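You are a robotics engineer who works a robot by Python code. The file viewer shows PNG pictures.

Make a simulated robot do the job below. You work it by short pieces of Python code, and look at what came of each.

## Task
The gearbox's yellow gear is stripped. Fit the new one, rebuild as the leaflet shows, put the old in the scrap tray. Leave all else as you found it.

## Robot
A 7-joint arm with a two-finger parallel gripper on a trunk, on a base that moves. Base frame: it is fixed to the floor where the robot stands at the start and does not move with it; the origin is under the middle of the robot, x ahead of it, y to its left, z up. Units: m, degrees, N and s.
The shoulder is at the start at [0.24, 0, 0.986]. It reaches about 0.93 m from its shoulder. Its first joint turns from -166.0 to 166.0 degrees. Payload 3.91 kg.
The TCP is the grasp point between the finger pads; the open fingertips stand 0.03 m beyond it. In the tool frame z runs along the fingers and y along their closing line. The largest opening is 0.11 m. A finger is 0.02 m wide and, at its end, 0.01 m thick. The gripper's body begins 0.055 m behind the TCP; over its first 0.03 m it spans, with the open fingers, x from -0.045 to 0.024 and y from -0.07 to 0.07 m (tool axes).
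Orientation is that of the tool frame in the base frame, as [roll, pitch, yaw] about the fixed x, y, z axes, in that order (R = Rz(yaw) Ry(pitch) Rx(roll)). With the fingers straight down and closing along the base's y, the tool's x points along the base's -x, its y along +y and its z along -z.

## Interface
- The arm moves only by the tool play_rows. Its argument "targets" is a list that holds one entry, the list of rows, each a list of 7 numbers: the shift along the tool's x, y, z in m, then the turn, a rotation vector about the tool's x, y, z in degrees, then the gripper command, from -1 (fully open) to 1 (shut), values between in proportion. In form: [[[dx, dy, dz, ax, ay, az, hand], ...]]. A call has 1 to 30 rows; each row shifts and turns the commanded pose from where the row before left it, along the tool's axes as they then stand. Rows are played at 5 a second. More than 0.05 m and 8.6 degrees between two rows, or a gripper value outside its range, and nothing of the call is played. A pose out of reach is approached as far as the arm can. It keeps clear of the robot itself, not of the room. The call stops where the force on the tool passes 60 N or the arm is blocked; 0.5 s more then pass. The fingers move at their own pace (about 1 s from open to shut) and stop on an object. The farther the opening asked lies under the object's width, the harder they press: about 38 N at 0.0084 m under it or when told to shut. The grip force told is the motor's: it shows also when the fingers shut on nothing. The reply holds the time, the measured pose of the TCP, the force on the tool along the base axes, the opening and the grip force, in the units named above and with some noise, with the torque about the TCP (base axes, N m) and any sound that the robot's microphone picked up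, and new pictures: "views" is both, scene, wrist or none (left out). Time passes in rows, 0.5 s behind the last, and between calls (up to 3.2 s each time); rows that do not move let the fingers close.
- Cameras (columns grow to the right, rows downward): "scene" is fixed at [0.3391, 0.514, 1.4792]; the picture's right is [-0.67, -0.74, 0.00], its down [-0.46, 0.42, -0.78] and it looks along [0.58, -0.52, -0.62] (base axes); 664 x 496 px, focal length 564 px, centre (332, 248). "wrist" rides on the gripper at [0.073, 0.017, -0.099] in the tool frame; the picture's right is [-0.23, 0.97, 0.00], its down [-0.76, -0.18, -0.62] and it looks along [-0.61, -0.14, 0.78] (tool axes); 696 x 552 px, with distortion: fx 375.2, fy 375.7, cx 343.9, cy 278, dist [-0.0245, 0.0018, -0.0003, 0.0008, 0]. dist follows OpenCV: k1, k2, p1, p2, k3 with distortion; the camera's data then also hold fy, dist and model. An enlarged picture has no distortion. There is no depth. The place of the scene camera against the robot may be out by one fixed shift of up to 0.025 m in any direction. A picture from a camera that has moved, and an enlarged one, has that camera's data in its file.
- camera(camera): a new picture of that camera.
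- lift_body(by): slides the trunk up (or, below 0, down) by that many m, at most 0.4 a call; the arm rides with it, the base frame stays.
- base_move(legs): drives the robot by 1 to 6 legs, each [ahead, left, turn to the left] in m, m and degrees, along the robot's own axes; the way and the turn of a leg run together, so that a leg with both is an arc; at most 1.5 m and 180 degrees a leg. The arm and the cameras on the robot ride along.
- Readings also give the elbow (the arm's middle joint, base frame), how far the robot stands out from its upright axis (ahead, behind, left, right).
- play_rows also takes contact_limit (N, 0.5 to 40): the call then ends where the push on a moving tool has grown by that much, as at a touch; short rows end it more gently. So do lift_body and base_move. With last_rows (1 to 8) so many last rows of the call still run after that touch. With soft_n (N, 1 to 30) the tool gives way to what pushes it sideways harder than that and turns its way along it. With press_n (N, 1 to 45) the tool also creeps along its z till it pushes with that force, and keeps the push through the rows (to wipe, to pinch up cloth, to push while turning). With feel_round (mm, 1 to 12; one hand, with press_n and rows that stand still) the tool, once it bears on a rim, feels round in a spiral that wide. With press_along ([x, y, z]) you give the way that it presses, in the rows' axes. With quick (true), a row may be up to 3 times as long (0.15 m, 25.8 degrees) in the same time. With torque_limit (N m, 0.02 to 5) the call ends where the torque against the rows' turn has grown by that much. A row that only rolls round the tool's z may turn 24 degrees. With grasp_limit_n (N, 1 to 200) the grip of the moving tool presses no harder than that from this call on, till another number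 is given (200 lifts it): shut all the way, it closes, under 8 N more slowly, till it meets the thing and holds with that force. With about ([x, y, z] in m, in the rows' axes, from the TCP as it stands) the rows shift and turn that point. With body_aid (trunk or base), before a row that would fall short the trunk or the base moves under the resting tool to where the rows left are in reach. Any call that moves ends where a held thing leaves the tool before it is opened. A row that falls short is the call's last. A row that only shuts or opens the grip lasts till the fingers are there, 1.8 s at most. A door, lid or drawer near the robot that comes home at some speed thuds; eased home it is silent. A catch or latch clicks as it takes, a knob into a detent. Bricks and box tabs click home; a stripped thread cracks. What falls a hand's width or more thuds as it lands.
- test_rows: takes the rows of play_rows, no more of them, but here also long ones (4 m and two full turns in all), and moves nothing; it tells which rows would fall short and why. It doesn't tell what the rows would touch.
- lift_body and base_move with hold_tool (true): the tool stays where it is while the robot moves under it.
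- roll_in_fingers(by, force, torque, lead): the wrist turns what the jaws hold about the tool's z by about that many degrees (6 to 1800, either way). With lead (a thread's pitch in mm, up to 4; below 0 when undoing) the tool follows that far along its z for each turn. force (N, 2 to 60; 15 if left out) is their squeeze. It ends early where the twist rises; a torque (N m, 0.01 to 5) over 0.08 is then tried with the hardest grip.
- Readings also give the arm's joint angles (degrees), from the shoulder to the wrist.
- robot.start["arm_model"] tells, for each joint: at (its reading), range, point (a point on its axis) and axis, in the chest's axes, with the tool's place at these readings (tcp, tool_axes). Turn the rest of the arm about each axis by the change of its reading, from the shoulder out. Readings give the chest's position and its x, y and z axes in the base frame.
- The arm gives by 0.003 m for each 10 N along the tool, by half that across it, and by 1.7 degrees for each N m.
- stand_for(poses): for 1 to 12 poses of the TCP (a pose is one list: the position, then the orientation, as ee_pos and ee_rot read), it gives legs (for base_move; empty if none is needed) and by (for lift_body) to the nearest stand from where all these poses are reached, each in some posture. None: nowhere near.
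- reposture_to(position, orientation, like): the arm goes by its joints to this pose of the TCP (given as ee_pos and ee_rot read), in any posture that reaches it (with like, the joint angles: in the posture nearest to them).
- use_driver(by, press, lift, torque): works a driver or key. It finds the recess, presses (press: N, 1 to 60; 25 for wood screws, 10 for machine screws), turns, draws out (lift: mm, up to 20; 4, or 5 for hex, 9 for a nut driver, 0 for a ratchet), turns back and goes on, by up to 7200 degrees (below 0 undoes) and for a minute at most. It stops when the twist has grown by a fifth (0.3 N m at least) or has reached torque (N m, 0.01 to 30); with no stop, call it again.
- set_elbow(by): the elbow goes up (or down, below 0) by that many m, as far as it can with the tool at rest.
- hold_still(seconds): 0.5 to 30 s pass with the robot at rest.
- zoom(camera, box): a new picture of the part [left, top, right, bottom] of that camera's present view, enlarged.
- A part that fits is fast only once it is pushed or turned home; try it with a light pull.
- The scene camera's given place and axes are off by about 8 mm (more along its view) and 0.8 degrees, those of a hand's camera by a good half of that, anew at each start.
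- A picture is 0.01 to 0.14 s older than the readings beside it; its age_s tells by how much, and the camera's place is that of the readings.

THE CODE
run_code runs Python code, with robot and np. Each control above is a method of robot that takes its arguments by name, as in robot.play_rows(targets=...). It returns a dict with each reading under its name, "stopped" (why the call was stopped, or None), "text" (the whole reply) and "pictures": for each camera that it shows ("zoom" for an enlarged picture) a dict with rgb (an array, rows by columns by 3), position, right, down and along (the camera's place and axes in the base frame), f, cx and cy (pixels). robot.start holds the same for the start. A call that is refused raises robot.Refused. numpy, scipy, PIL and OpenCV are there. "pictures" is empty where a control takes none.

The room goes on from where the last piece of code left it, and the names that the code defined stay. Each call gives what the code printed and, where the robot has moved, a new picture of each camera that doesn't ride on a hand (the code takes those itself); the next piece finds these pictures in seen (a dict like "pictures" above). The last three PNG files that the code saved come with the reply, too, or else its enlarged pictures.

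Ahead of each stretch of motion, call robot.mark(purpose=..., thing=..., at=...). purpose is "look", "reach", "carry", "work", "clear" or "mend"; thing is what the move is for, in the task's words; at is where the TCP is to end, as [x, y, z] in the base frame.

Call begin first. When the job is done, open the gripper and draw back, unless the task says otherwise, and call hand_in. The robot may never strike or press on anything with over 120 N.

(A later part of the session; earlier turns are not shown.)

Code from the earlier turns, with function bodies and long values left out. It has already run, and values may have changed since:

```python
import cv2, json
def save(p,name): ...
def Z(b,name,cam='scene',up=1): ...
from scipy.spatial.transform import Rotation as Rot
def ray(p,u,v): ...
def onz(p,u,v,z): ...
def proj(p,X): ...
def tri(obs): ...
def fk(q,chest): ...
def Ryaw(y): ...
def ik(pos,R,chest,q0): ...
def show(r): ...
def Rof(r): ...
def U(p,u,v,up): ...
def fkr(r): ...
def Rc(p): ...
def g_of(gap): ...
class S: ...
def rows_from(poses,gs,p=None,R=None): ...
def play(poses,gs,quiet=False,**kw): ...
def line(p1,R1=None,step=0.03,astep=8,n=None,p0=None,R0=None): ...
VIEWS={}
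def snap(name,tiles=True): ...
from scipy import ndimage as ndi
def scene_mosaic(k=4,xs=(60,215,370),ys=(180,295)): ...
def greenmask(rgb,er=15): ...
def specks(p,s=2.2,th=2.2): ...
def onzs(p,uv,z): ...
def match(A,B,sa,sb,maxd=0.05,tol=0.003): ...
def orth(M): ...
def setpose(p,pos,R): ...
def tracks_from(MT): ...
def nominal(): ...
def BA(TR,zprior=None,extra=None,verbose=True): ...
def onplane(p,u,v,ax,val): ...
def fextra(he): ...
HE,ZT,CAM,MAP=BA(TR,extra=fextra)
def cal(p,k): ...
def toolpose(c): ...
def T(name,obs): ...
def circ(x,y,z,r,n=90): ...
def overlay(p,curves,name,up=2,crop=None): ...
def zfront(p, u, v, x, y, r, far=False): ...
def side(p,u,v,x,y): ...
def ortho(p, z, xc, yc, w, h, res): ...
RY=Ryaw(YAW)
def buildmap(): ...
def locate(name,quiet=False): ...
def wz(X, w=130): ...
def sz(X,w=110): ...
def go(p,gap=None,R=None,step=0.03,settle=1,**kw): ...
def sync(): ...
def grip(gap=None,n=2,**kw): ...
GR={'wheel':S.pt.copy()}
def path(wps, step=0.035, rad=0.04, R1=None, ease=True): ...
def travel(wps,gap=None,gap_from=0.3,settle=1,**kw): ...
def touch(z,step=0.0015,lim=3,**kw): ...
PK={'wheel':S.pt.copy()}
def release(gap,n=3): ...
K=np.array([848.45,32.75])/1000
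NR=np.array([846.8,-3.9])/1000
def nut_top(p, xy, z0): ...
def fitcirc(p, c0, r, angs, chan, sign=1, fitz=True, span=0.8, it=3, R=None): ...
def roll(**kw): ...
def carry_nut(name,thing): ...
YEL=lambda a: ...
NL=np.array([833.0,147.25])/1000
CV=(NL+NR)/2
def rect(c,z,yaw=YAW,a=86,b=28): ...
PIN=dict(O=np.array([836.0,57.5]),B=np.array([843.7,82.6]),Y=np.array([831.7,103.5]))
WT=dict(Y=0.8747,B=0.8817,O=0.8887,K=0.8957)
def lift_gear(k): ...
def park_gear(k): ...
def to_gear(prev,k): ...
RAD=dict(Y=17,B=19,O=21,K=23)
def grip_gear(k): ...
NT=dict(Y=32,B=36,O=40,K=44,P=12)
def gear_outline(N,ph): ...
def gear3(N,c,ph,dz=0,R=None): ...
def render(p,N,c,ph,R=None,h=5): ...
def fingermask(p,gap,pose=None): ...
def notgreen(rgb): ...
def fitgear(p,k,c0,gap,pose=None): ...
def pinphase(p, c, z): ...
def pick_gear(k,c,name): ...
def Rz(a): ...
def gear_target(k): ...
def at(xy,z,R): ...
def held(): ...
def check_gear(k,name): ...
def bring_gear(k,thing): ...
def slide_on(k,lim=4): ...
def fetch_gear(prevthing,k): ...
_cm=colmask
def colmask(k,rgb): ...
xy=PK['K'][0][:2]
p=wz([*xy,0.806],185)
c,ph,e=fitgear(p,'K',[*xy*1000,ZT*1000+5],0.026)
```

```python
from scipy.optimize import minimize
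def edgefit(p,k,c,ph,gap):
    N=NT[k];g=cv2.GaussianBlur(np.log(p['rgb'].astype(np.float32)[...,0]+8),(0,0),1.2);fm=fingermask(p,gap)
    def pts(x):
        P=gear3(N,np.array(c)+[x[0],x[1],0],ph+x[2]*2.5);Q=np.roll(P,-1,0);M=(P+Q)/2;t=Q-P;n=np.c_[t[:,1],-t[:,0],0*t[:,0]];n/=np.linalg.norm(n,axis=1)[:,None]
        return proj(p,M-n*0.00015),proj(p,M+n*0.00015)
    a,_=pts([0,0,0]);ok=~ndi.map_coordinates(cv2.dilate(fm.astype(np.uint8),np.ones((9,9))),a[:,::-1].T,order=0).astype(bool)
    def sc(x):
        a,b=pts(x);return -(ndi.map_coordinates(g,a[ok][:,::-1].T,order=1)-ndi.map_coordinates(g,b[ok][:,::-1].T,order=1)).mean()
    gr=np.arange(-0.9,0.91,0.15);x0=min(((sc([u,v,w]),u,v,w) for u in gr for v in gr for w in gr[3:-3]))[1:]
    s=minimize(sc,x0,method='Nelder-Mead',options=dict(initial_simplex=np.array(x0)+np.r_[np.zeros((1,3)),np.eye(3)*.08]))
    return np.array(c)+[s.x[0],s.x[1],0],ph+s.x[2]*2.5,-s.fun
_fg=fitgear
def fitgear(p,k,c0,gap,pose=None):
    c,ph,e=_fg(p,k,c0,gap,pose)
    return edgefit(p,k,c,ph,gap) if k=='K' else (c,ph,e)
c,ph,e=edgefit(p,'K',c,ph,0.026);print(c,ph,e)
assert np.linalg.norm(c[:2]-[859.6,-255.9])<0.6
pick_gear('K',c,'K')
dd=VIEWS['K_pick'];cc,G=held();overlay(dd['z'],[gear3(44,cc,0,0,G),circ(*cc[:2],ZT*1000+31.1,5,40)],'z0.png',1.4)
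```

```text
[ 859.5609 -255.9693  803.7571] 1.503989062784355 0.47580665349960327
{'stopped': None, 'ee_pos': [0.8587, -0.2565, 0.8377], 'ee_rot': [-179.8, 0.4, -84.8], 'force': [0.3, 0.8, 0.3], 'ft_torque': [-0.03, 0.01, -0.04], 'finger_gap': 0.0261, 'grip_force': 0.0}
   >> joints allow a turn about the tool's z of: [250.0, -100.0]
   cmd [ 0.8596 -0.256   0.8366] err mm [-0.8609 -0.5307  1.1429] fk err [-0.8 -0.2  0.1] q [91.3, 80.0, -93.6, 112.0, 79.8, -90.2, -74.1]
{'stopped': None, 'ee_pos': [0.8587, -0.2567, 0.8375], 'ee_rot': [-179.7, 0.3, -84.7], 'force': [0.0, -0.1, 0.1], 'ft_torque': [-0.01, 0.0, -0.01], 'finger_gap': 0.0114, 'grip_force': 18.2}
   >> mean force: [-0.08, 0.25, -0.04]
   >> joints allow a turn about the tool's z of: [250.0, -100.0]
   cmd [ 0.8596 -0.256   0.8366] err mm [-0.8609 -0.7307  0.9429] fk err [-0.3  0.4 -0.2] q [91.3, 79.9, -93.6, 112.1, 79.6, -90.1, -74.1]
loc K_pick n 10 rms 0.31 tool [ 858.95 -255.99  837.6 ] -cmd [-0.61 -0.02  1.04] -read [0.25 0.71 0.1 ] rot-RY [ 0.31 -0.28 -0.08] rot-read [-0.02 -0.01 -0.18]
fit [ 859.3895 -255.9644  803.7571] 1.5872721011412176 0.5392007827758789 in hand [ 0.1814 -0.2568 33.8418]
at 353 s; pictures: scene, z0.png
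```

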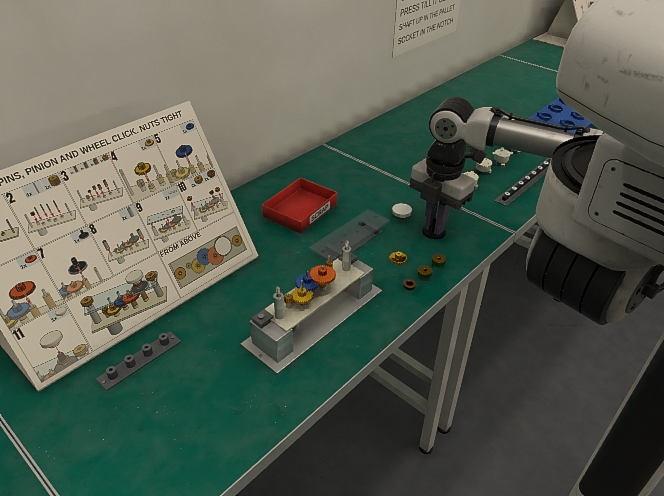

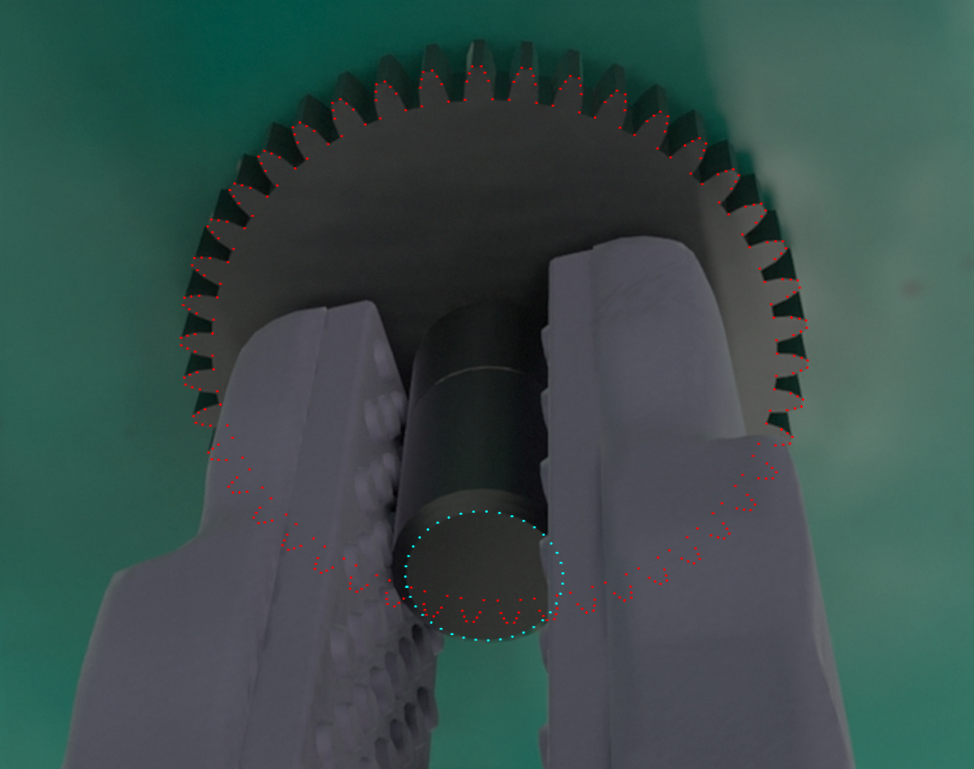

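```python
k='K';sync();R=gear_target(k);h=at(PIN[k],0.9038+0.005+0.008,R)
robot.mark(purpose='carry',thing='black gear',at=list(at(PIN[k],WT[k],R)))
r=travel([[*S.p[:2],0.955],[0.85,-0.05,0.99],[*h[:2],0.99],h],rad=0.04,settle=2,step=0.03,R1=R)
check_gear(k,k+'_over')
```

```text
turn -2.86
{'stopped': None, 'ee_pos': [0.8487, 0.0336, 0.9498], 'ee_rot': [-179.9, 0.1, -87.4], 'force': [0.1, 0.6, 1.0], 'ft_torque': [0.02, -0.01, 0.04], 'finger_gap': 0.0114, 'grip_force': 17.3}
   >> mean force: [-0.39, 0.16, -0.56]
   >> joints allow a turn about the tool's z of: [200.0, -150.0]
   cmd [0.848  0.0327 0.9506] err mm [ 0.6883  0.8538 -0.8404] fk err [-0.8  1.8  0. ] q [59.8, 92.3, -83.3, 129.6, 96.0, -93.6, -22.4]
loc K_over n 54 rms 0.19 tool [848.3   33.08 950.3 ] -cmd [ 0.29  0.34 -0.34] -read [-0.4  -0.52  0.5 ] rot-RY [ 0.04 -0.06 -2.68] rot-read [-0.07  0.03 -0.08]
gear at [848.5995  32.9372 916.4608] off [0.1495 0.1872] above seat 20.76081471839359 tilt [0.2338 0.2577]
at 357 s; pictures: scene, z0.png, z1.png
```

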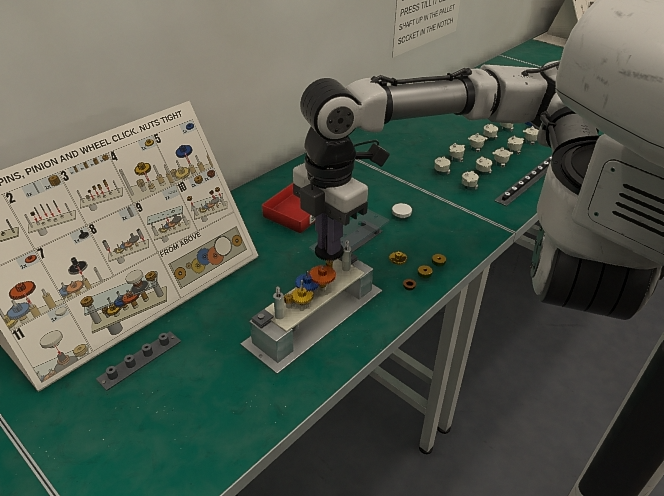

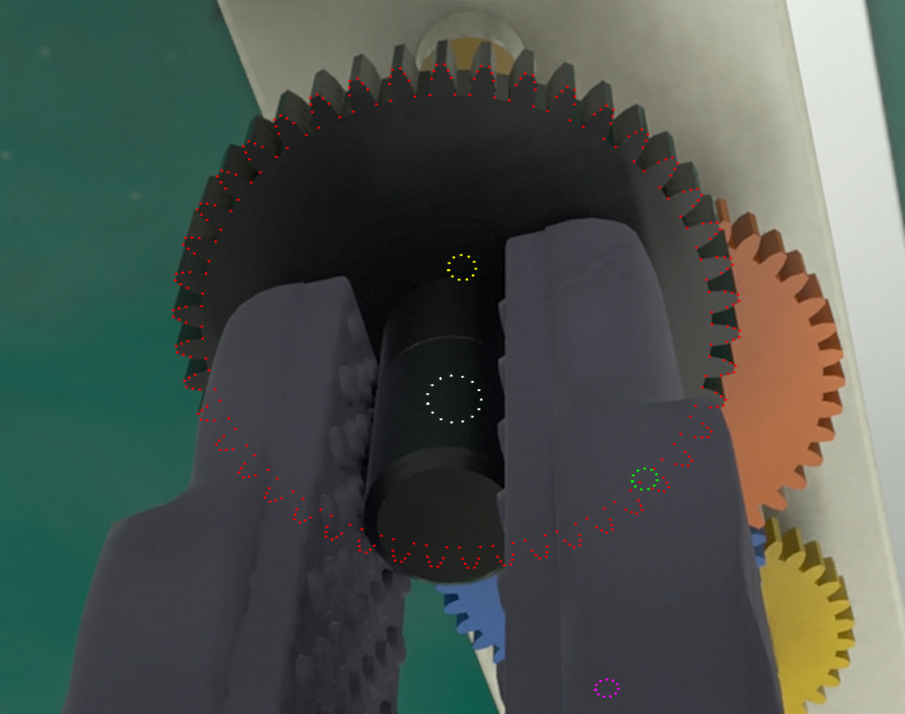

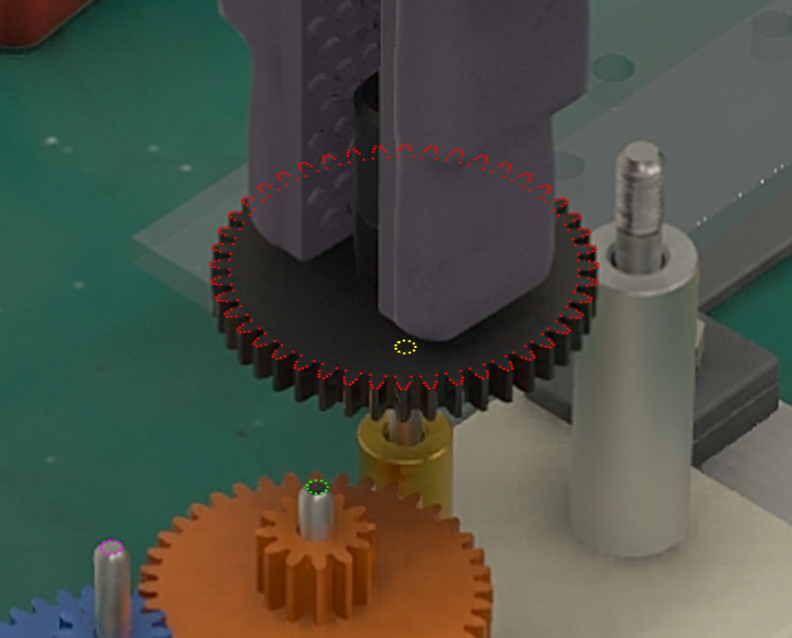

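```python
slide_on('K')
```

```text
{'stopped': None, 'ee_pos': [0.8482, 0.0329, 0.9293], 'ee_rot': [-179.9, 0.1, -87.4], 'force': [-0.2, 0.3, 2.1], 'ft_torque': [-0.01, 0.01, 0.01], 'finger_gap': 0.0114, 'grip_force': 18.2}
   >> joints allow a turn about the tool's z of: [190.0, -150.0]
   cmd [0.8481 0.0329 0.928 ] err mm [0.0502 0.003  1.2584] fk err [-0.4  1.5  1.4] q [60.0, 91.0, -86.7, 130.0, 92.9, -91.7, -22.4]
loc K_on n 46 rms 0.22 tool [848.36  32.72 930.41] -cmd [ 0.21 -0.18  2.37] -read [ 0.16 -0.18  1.11] rot-RY [ 0.1  -0.07 -2.68] rot-read [-0.01  0.02 -0.08]
gear at [848.6653  32.6043 896.5713] off [ 0.2153 -0.1457] above seat 0.8712925131425209 tilt [0.2201 0.2022]
at 359 s; pictures: scene, z0.png, z1.png
```

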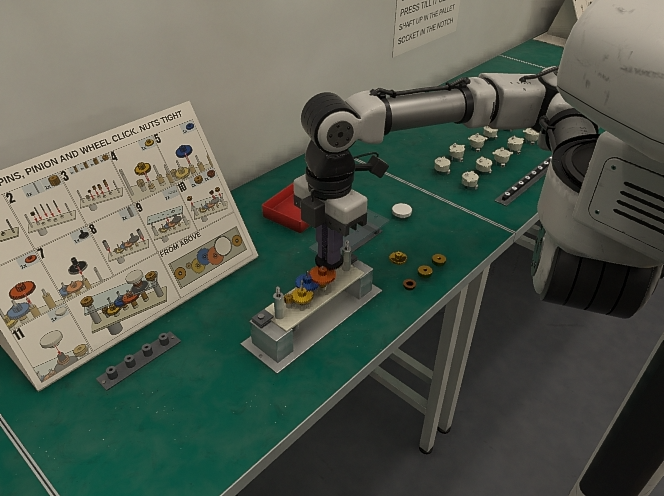

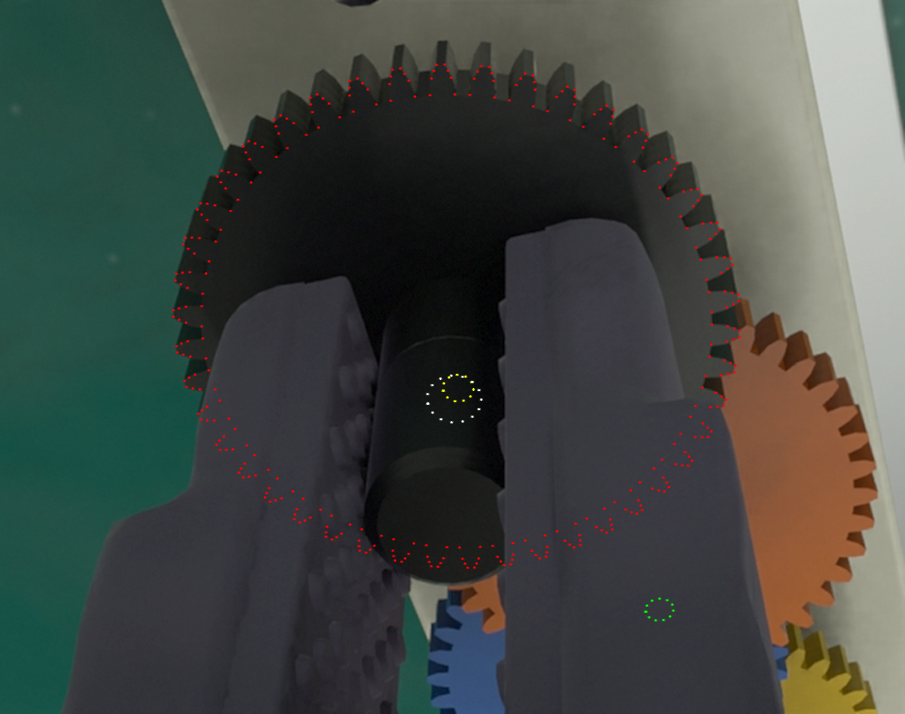

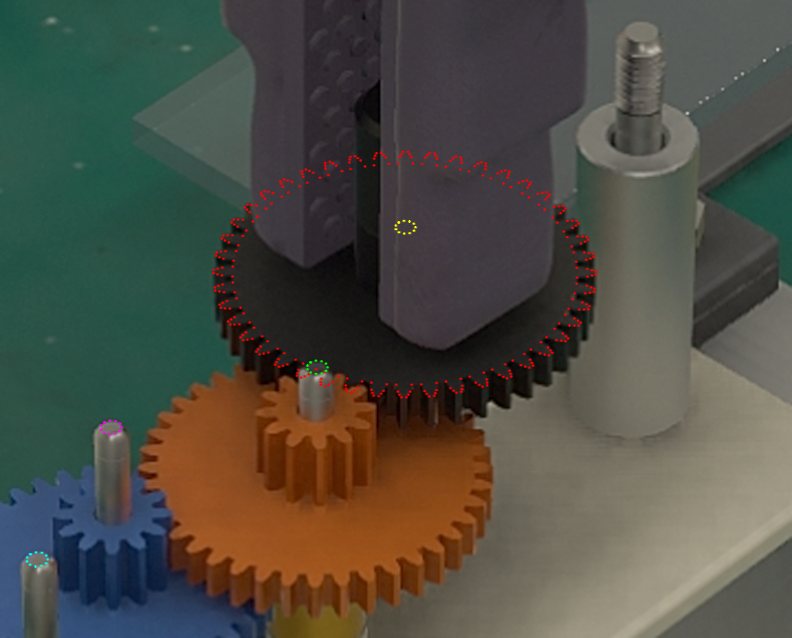

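```python
sync();r=touch(S.p[2]-0.0016,step=0.0008,lim=5)
check_gear('K','K_on2')
```

```text
{'stopped': "stopped in row 2: the force on the tool changed by as much as was asked; the commanded pose now lies on the row's line, as far along as the tool got", 'ee_pos': [0.8481, 0.0331, 0.9293], 'ee_rot': [-179.9, 0.1, -87.4], 'force': [0.1, -0.6, 1.2], 'ft_torque': [-0.02, 0.0, 0.02], 'finger_gap': 0.0114, 'grip_force': 17.7}
   >> joints allow a turn about the tool's z of: [190.0, -150.0]
   >> stopped in row 2: the force on the tool changed by as much as was asked; the commanded pose now lies on the row's line, as far along as the tool got
   cmd [0.8484 0.0327 0.9288] err mm [-0.257   0.3814  0.4871] fk err [-0.5  1.5  1. ] q [60.0, 91.0, -86.6, 130.0, 92.9, -91.8, -22.4]
loc K_on2 n 46 rms 0.18 tool [848.14  32.98 929.45] -cmd [-0.22  0.26  0.64] -read [ 0.04 -0.12  0.15] rot-RY [ 0.05 -0.09 -2.67] rot-read [-0.06  0.01 -0.07]
gear at [848.4563  32.8395 895.6107] off [0.0063 0.0895] above seat -0.08931994033343926 tilt [0.2052 0.2491]
at 360 s; pictures: scene, z0.png, z1.png
```

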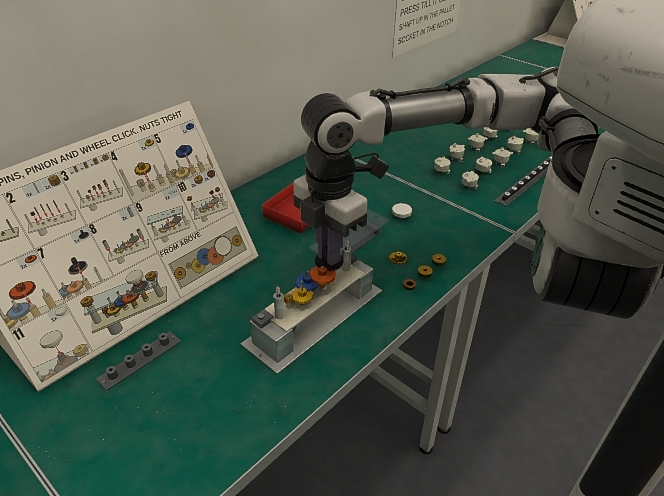

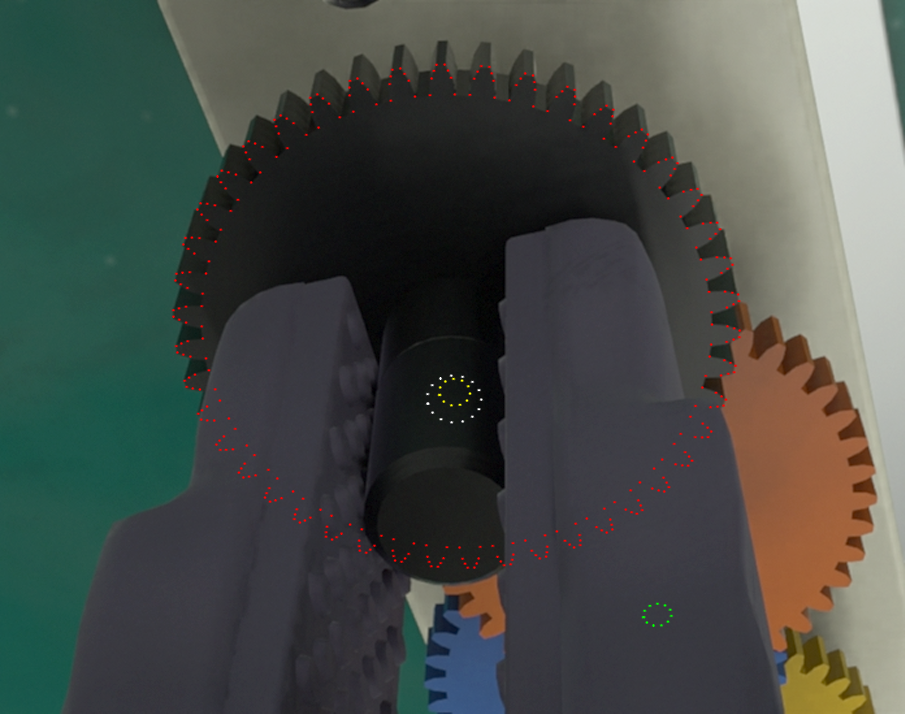

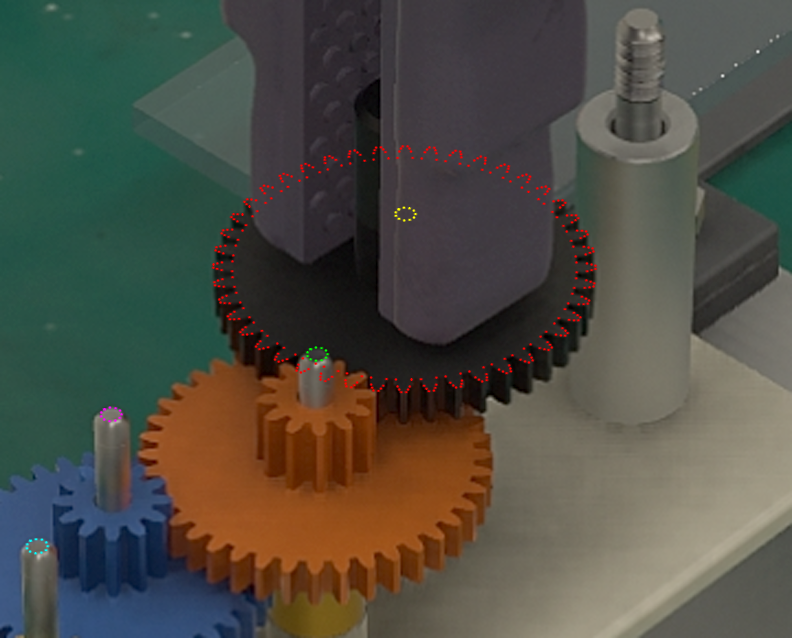

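```python
def cover_curves(c,G):
    # c: top centre (m), G: turn against its seated place
    o=np.array([*CV,0.905]);cs=[rect(CV,905),circ(*K*1000,905,8.6,48)]+[np.concatenate([circ(*v*1000,905,3.3,20) for v in (NL,NR)])]+[np.concatenate([circ(*PIN[j],905,2.9,20) for j in 'YBO'])]
    return [(P-o)@G.T+c for P in cs]
sync();pc_,Rc_=PK['cover']
robot.mark(purpose='clear',thing='black gear',at=[*S.p[:2],0.98])
release(0.026,1)
robot.mark(purpose='reach',thing='cover',at=list(pc_))
r=travel([[*S.p[:2],0.995],[pc_[0],pc_[1]+0.01,0.97],[*pc_[:2],0.92],[*pc_[:2],0.864]],gap=0.068,gap_from=0.3,rad=0.035,settle=2,step=0.028)
d=locate('c_hover2')
hc=GR['cover'][1].T@(np.array([*CV,0.905])-GR['cover'][0]);hR=GR['cover'][1].T
cc=pc_+Rc_@hc;cG=Rc_@hR;print(cc,hc)
overlay(S.cam,cover_curves(cc,cG),'z0.png',1,[550,0,1450,1104])
p=sz([0.84,0.075,0.885],110);overlay(p,[circ(*PIN[k],WT[k]*1000,RAD[k]) for k in 'YBOK'],'z2.png',2.2,[120,60,560,440])
```

```text
{'stopped': None, 'ee_pos': [0.9471, -0.1107, 0.8643], 'ee_rot': [-180.0, 0.4, -85.4], 'force': [0.0, -0.4, 0.7], 'ft_torque': [0.0, 0.02, 0.02], 'finger_gap': 0.0681, 'grip_force': 0.0}
   >> mean force: [-0.04, -0.23, -0.45]
   >> joints allow a turn about the tool's z of: [230.0, -110.0]
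   cmd [ 0.947  -0.1099  0.864 ] err mm [ 0.1219 -0.8273  0.3   ] fk err [-0.1 -0.2  0.9] q [67.9, 84.4, -92.3, 108.0, 84.1, -89.3, -54.3]
loc c_hover2 n 43 rms 0.34 tool [ 946.97 -110.38  864.41] -cmd [-0.   -0.51  0.41] -read [-0.13  0.32  0.11] rot-RY [ 0.29 -0.05 -0.56] rot-read [-0.11 -0.08  0.04]
[ 0.9475 -0.1105  0.8203] [ 0.0008 -0.0003  0.0234]
at 364 s; pictures: scene, z0.png, z2.png
```

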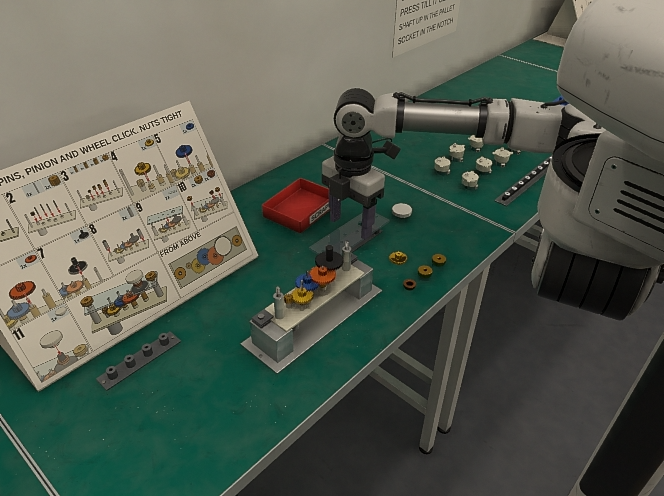

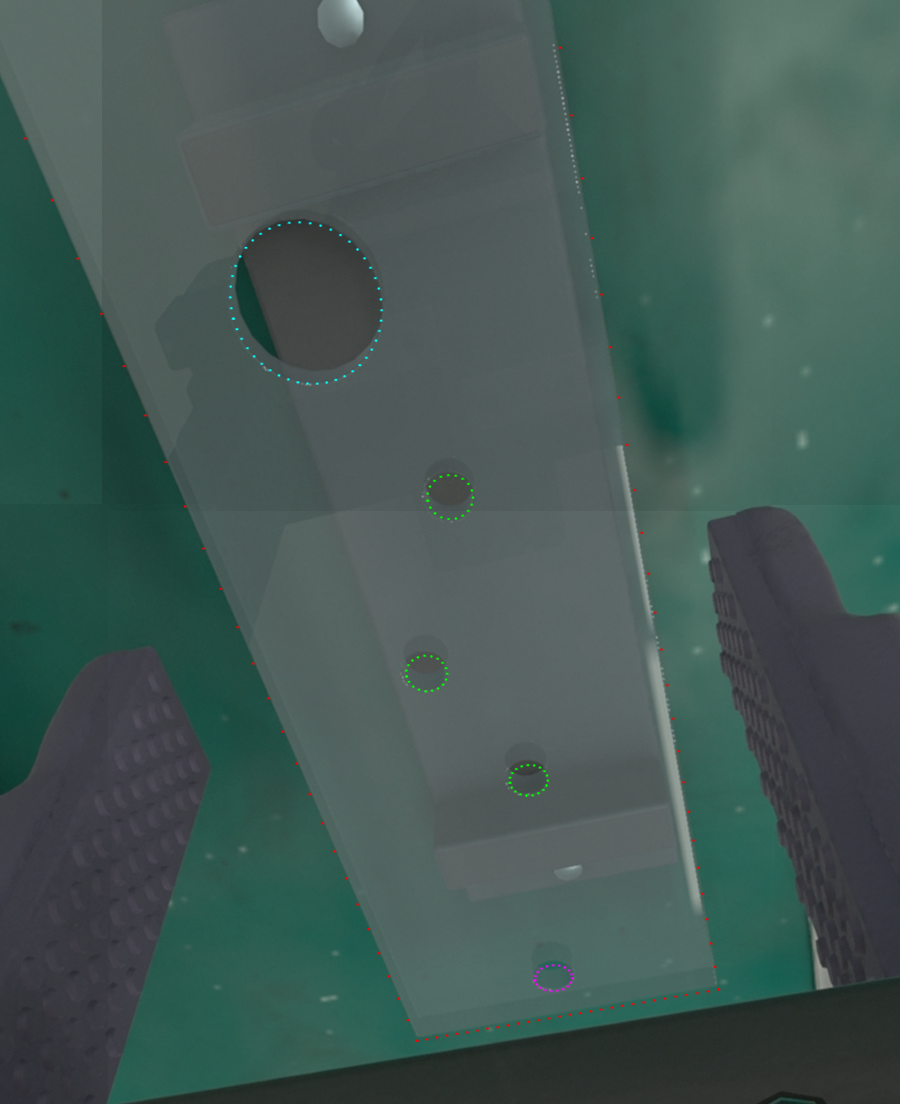

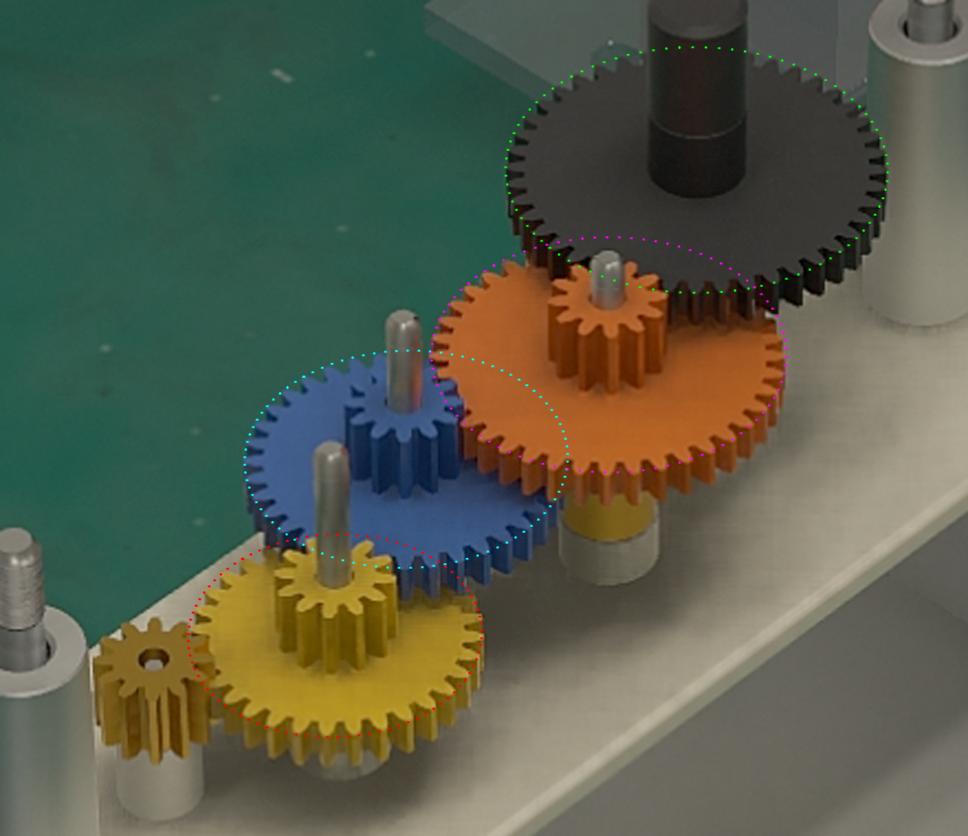

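```python
sync()
r=go([pc_[0]+0.0004,pc_[1]-0.0005,0.8432],R=RY,step=0.010,settle=1)
r=grip(n=1,grasp_limit_n=30)
d=locate('c_pick')
cc=np.array([0.9477,-0.1105,0.8198]);cG=np.eye(3)
overlay(S.cam,cover_curves(cc,cG),'z0.png',1.15,[550,100,1450,1104])
p=sz(cc,125);overlay(p,cover_curves(cc,cG),'z1.png',1.7)
```

```text
{'stopped': None, 'ee_pos': [0.9464, -0.1093, 0.8429], 'ee_rot': [-180.0, -0.4, -84.3], 'force': [-0.9, -0.5, 0.6], 'ft_torque': [-0.01, -0.02, 0.0], 'finger_gap': 0.0681, 'grip_force': 0.1}
   >> joints allow a turn about the tool's z of: [230.0, -110.0]
   cmd [ 0.9474 -0.1104  0.8432] err mm [-0.9781  1.0727 -0.3   ] fk err [-1.   1.  -0.9] q [67.6, 82.9, -94.5, 107.7, 81.5, -88.2, -55.1]
{'stopped': None, 'ee_pos': [0.9463, -0.1094, 0.8431], 'ee_rot': [-179.7, -0.3, -84.3], 'force': [0.3, 0.4, -0.2], 'ft_torque': [0.02, -0.02, -0.01], 'finger_gap': 0.0553, 'grip_force': 29.2}
   >> mean force: [0.16, 0.14, 0.19]
   >> joints allow a turn about the tool's z of: [230.0, -110.0]
   cmd [ 0.9474 -0.1104  0.8432] err mm [-1.0781  0.9727 -0.1   ] fk err [-1.3  1.3 -1. ] q [67.8, 82.7, -94.4, 107.8, 81.5, -88.0, -55.2]
loc c_pick n 27 rms 0.58 tool [ 946.76 -110.04  842.64] -cmd [-0.62  0.34 -0.56] -read [ 0.46 -0.64 -0.46] rot-RY [-0.19 -0.28  0.44] rot-read [ 0.08  0.05 -0.06]
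at 366 s; pictures: scene, z0.png, z1.png
```

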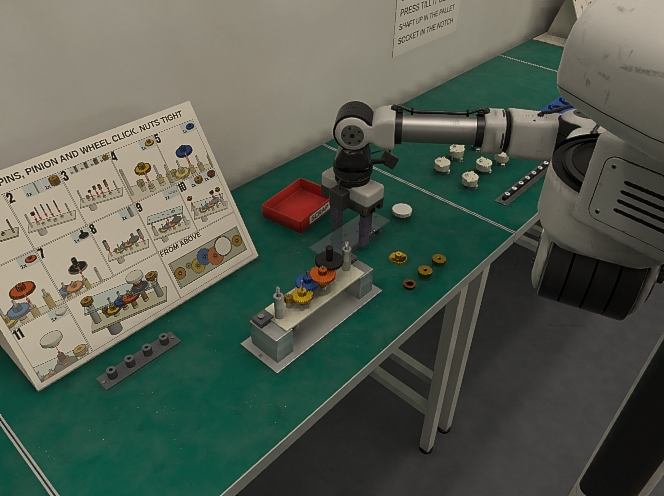

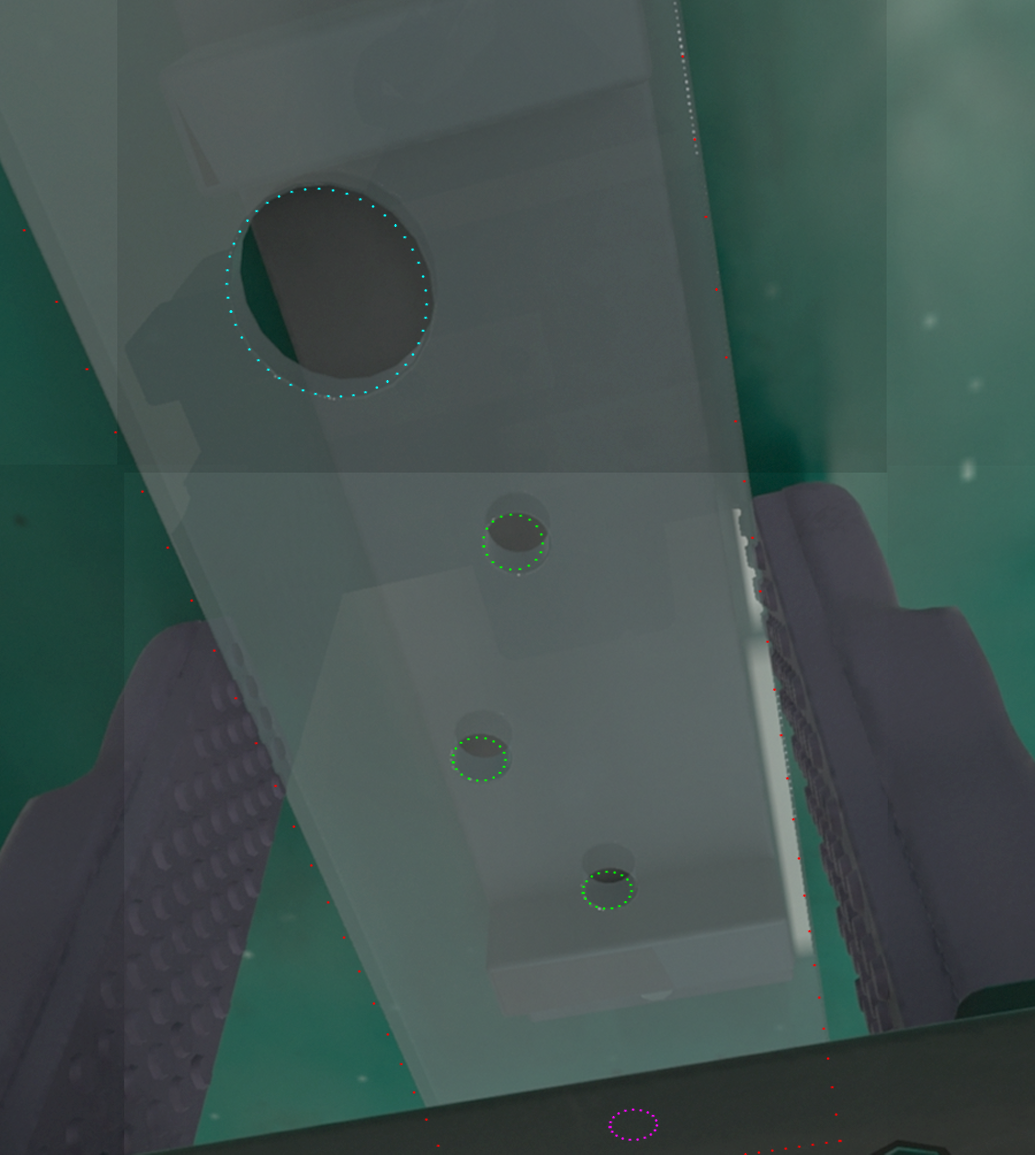

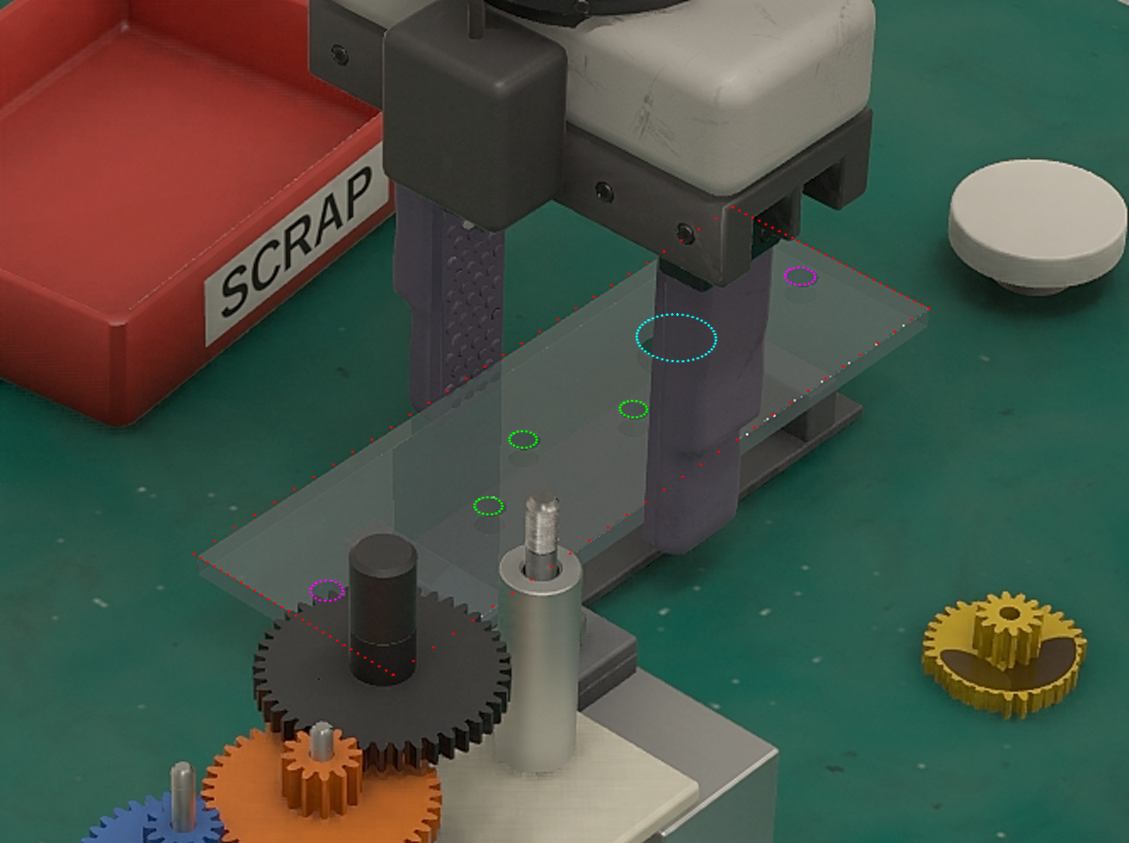

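```python
cc=np.array([0.94735,-0.1106,0.8198]);cG=Rz(-0.08)
S.hand=dict(c=S.Rt.T@(cc-S.pt),R=S.Rt.T@cG)
sync();R=S.hand['R'].T;h=at(CV*1000,0.9315,R)
robot.mark(purpose='carry',thing='cover',at=list(at(CV*1000,0.905,R)))
r=travel([[*S.p[:2],0.975],[0.88,0.02,0.995],[*h[:2],0.992],h],rad=0.035,settle=2,step=0.026,R1=R)
def check_cover(name):
    d=locate(name);c,G=held();print('cover at',c,'off',c[:2]-CV*1000,'turn',Rot.from_matrix(G).as_rotvec(degrees=True))
    cv=cover_curves(c/1000,G)+[np.concatenate([circ(*PIN[j],903.8,1.2,12) for j in 'YBO'])]
    overlay(S.cam,cv,'z0.png',1.1,[550,100,1450,1104])
    p=sz([*CV,0.915],110);d['s']=p;overlay(p,cv[:4],'z1.png',1.8)
check_cover('c_over')
```

```text
{'stopped': None, 'ee_pos': [0.8395, 0.0729, 0.954], 'ee_rot': [-179.7, -0.3, -84.3], 'force': [-0.4, -0.8, 0.0], 'ft_torque': [0.04, 0.01, -0.03], 'finger_gap': 0.0553, 'grip_force': 29.3}
   >> mean force: [-0.21, -0.07, -0.94]
   >> joints allow a turn about the tool's z of: [200.0, -150.0]
   cmd [0.8393 0.0722 0.9543] err mm [ 0.1941  0.6616 -0.3366] fk err [-0.7 -1.4  0.2] q [53.9, 93.6, -83.6, 130.2, 96.6, -92.7, -19.0]
loc c_over n 24 rms 0.19 tool [839.5   71.63 954.84] -cmd [ 0.2  -0.61  0.5 ] -read [ 0.   -1.27  0.84] rot-RY [-0.2  -0.23  0.47] rot-read [ 0.07  0.1  -0.03]
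cover at [840.0752  71.0569 931.9987] off [ 0.1752 -0.6181] turn [-0.0128  0.0504 -0.0545]
at 370 s; pictures: scene, z0.png, z1.png
```

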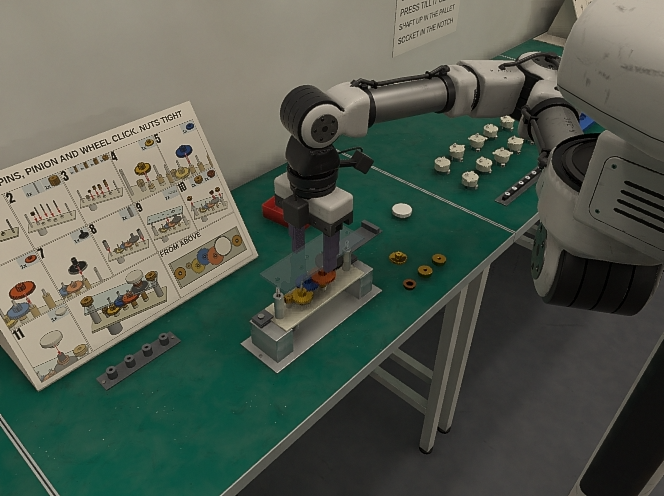

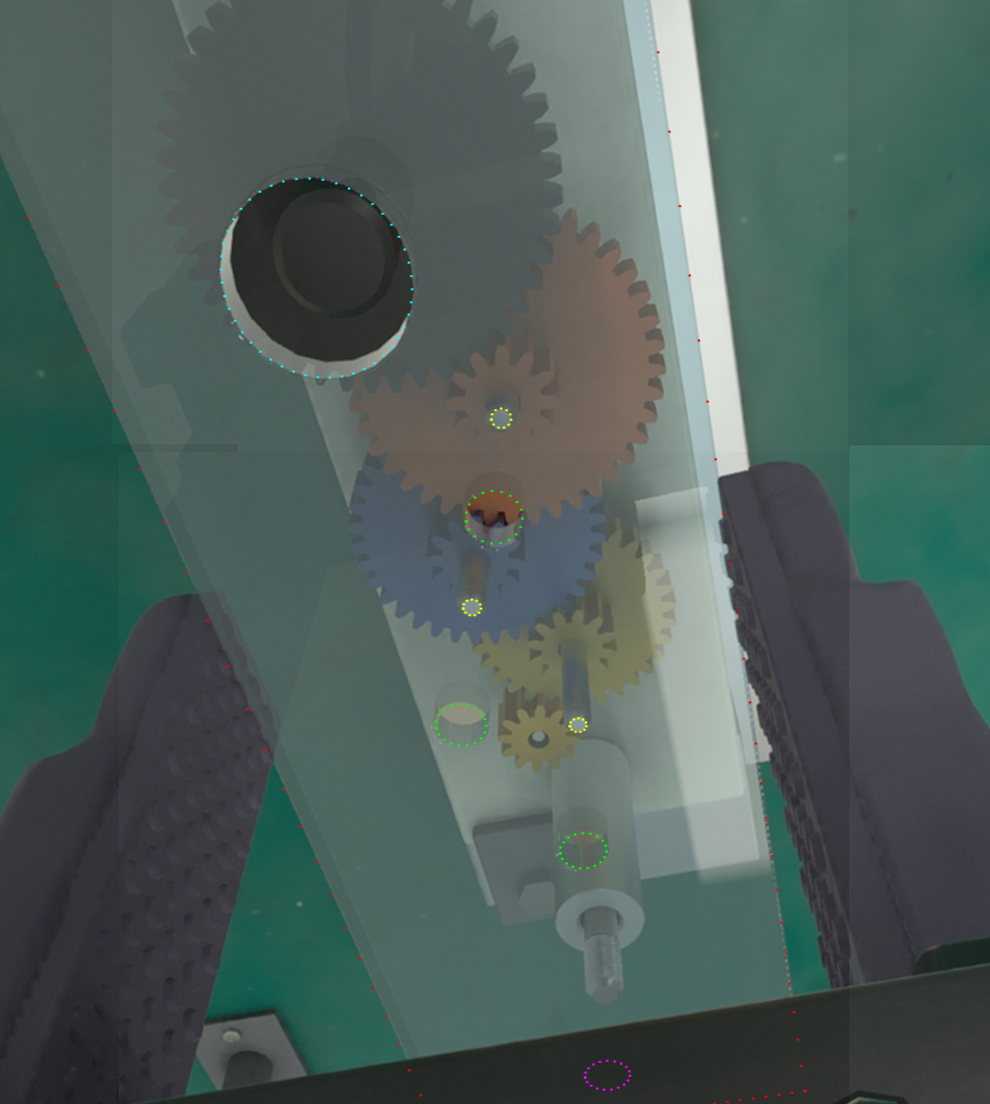

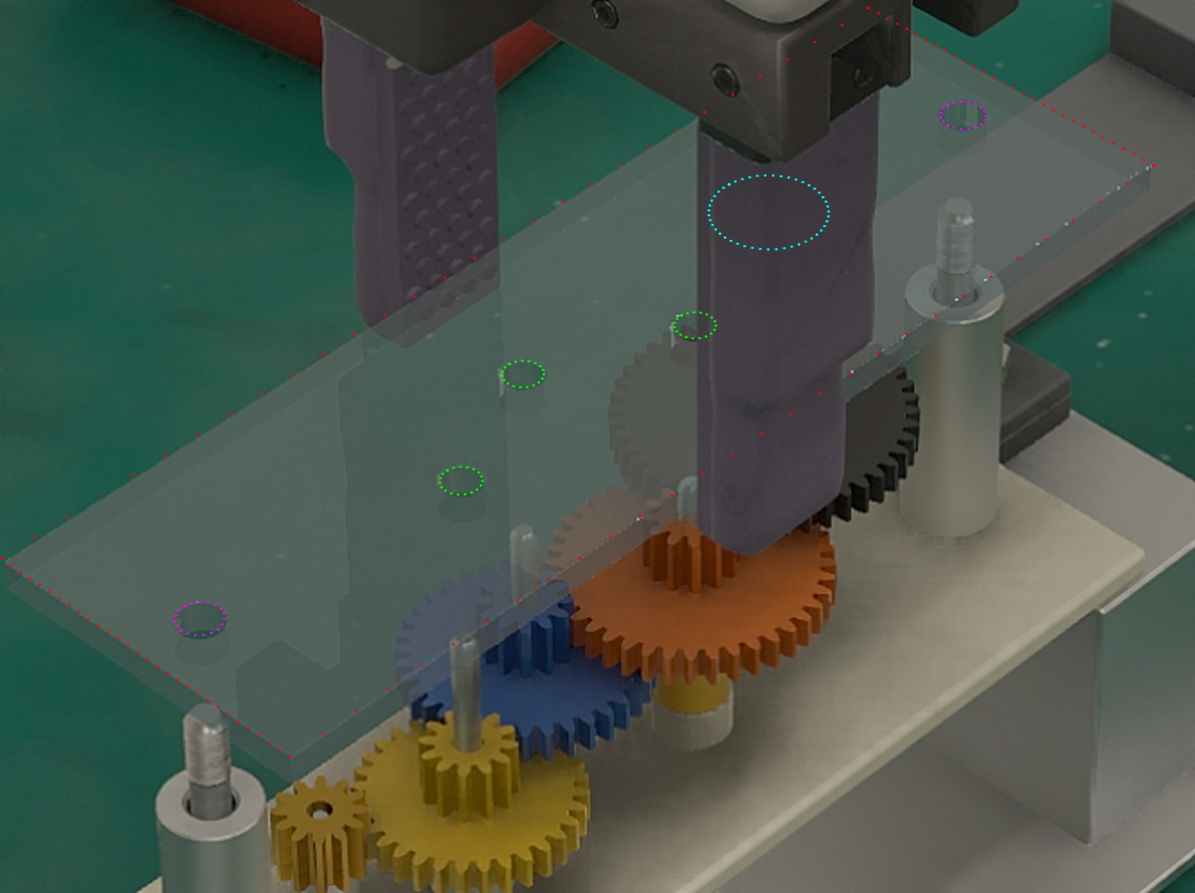

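```python
sync();R=S.R;xy=CV*1000+[0.1,-0.1]
ps=line(at(xy,0.923,R),R,n=3)
ps+=line(at(xy,0.9030,R),R,step=0.0018,p0=ps[-1][0])
r=play(ps,[1.0]*len(ps),contact_limit=4)
check_cover('c_on')
```

```text
{'stopped': "stopped in row 15: the force on the tool changed by as much as was asked; the commanded pose now lies on the row's line, as far along as the tool got", 'ee_pos': [0.8396, 0.0725, 0.9262], 'ee_rot': [-179.7, -0.2, -84.3], 'force': [-0.3, -0.5, -0.1], 'ft_torque': [0.09, 0.04, 0.0], 'finger_gap': 0.0553, 'grip_force': 29.1}
   >> joints allow a turn about the tool's z of: [190.0, -150.0]
   >> stopped in row 15: the force on the tool changed by as much as was asked; the commanded pose now lies on the row's line, as far along as the tool got
   cmd [0.8394 0.0721 0.9258] err mm [0.1735 0.356  0.363 ] fk err [-0.8 -0.9  1.4] q [53.9, 91.4, -87.3, 130.6, 92.6, -91.2, -18.9]
loc c_on n 27 rms 0.18 tool [840.1   72.19 927.24] -cmd [0.67 0.05 1.4 ] -read [ 0.5  -0.31  1.04] rot-RY [-0.13 -0.23  0.48] rot-read [ 0.04  0.08 -0.02]
cover at [840.6717  71.6508 904.3974] off [ 0.7717 -0.0242] turn [ 0.0588  0.0432 -0.0441]
at 374 s; pictures: scene, z0.png, z1.png
```

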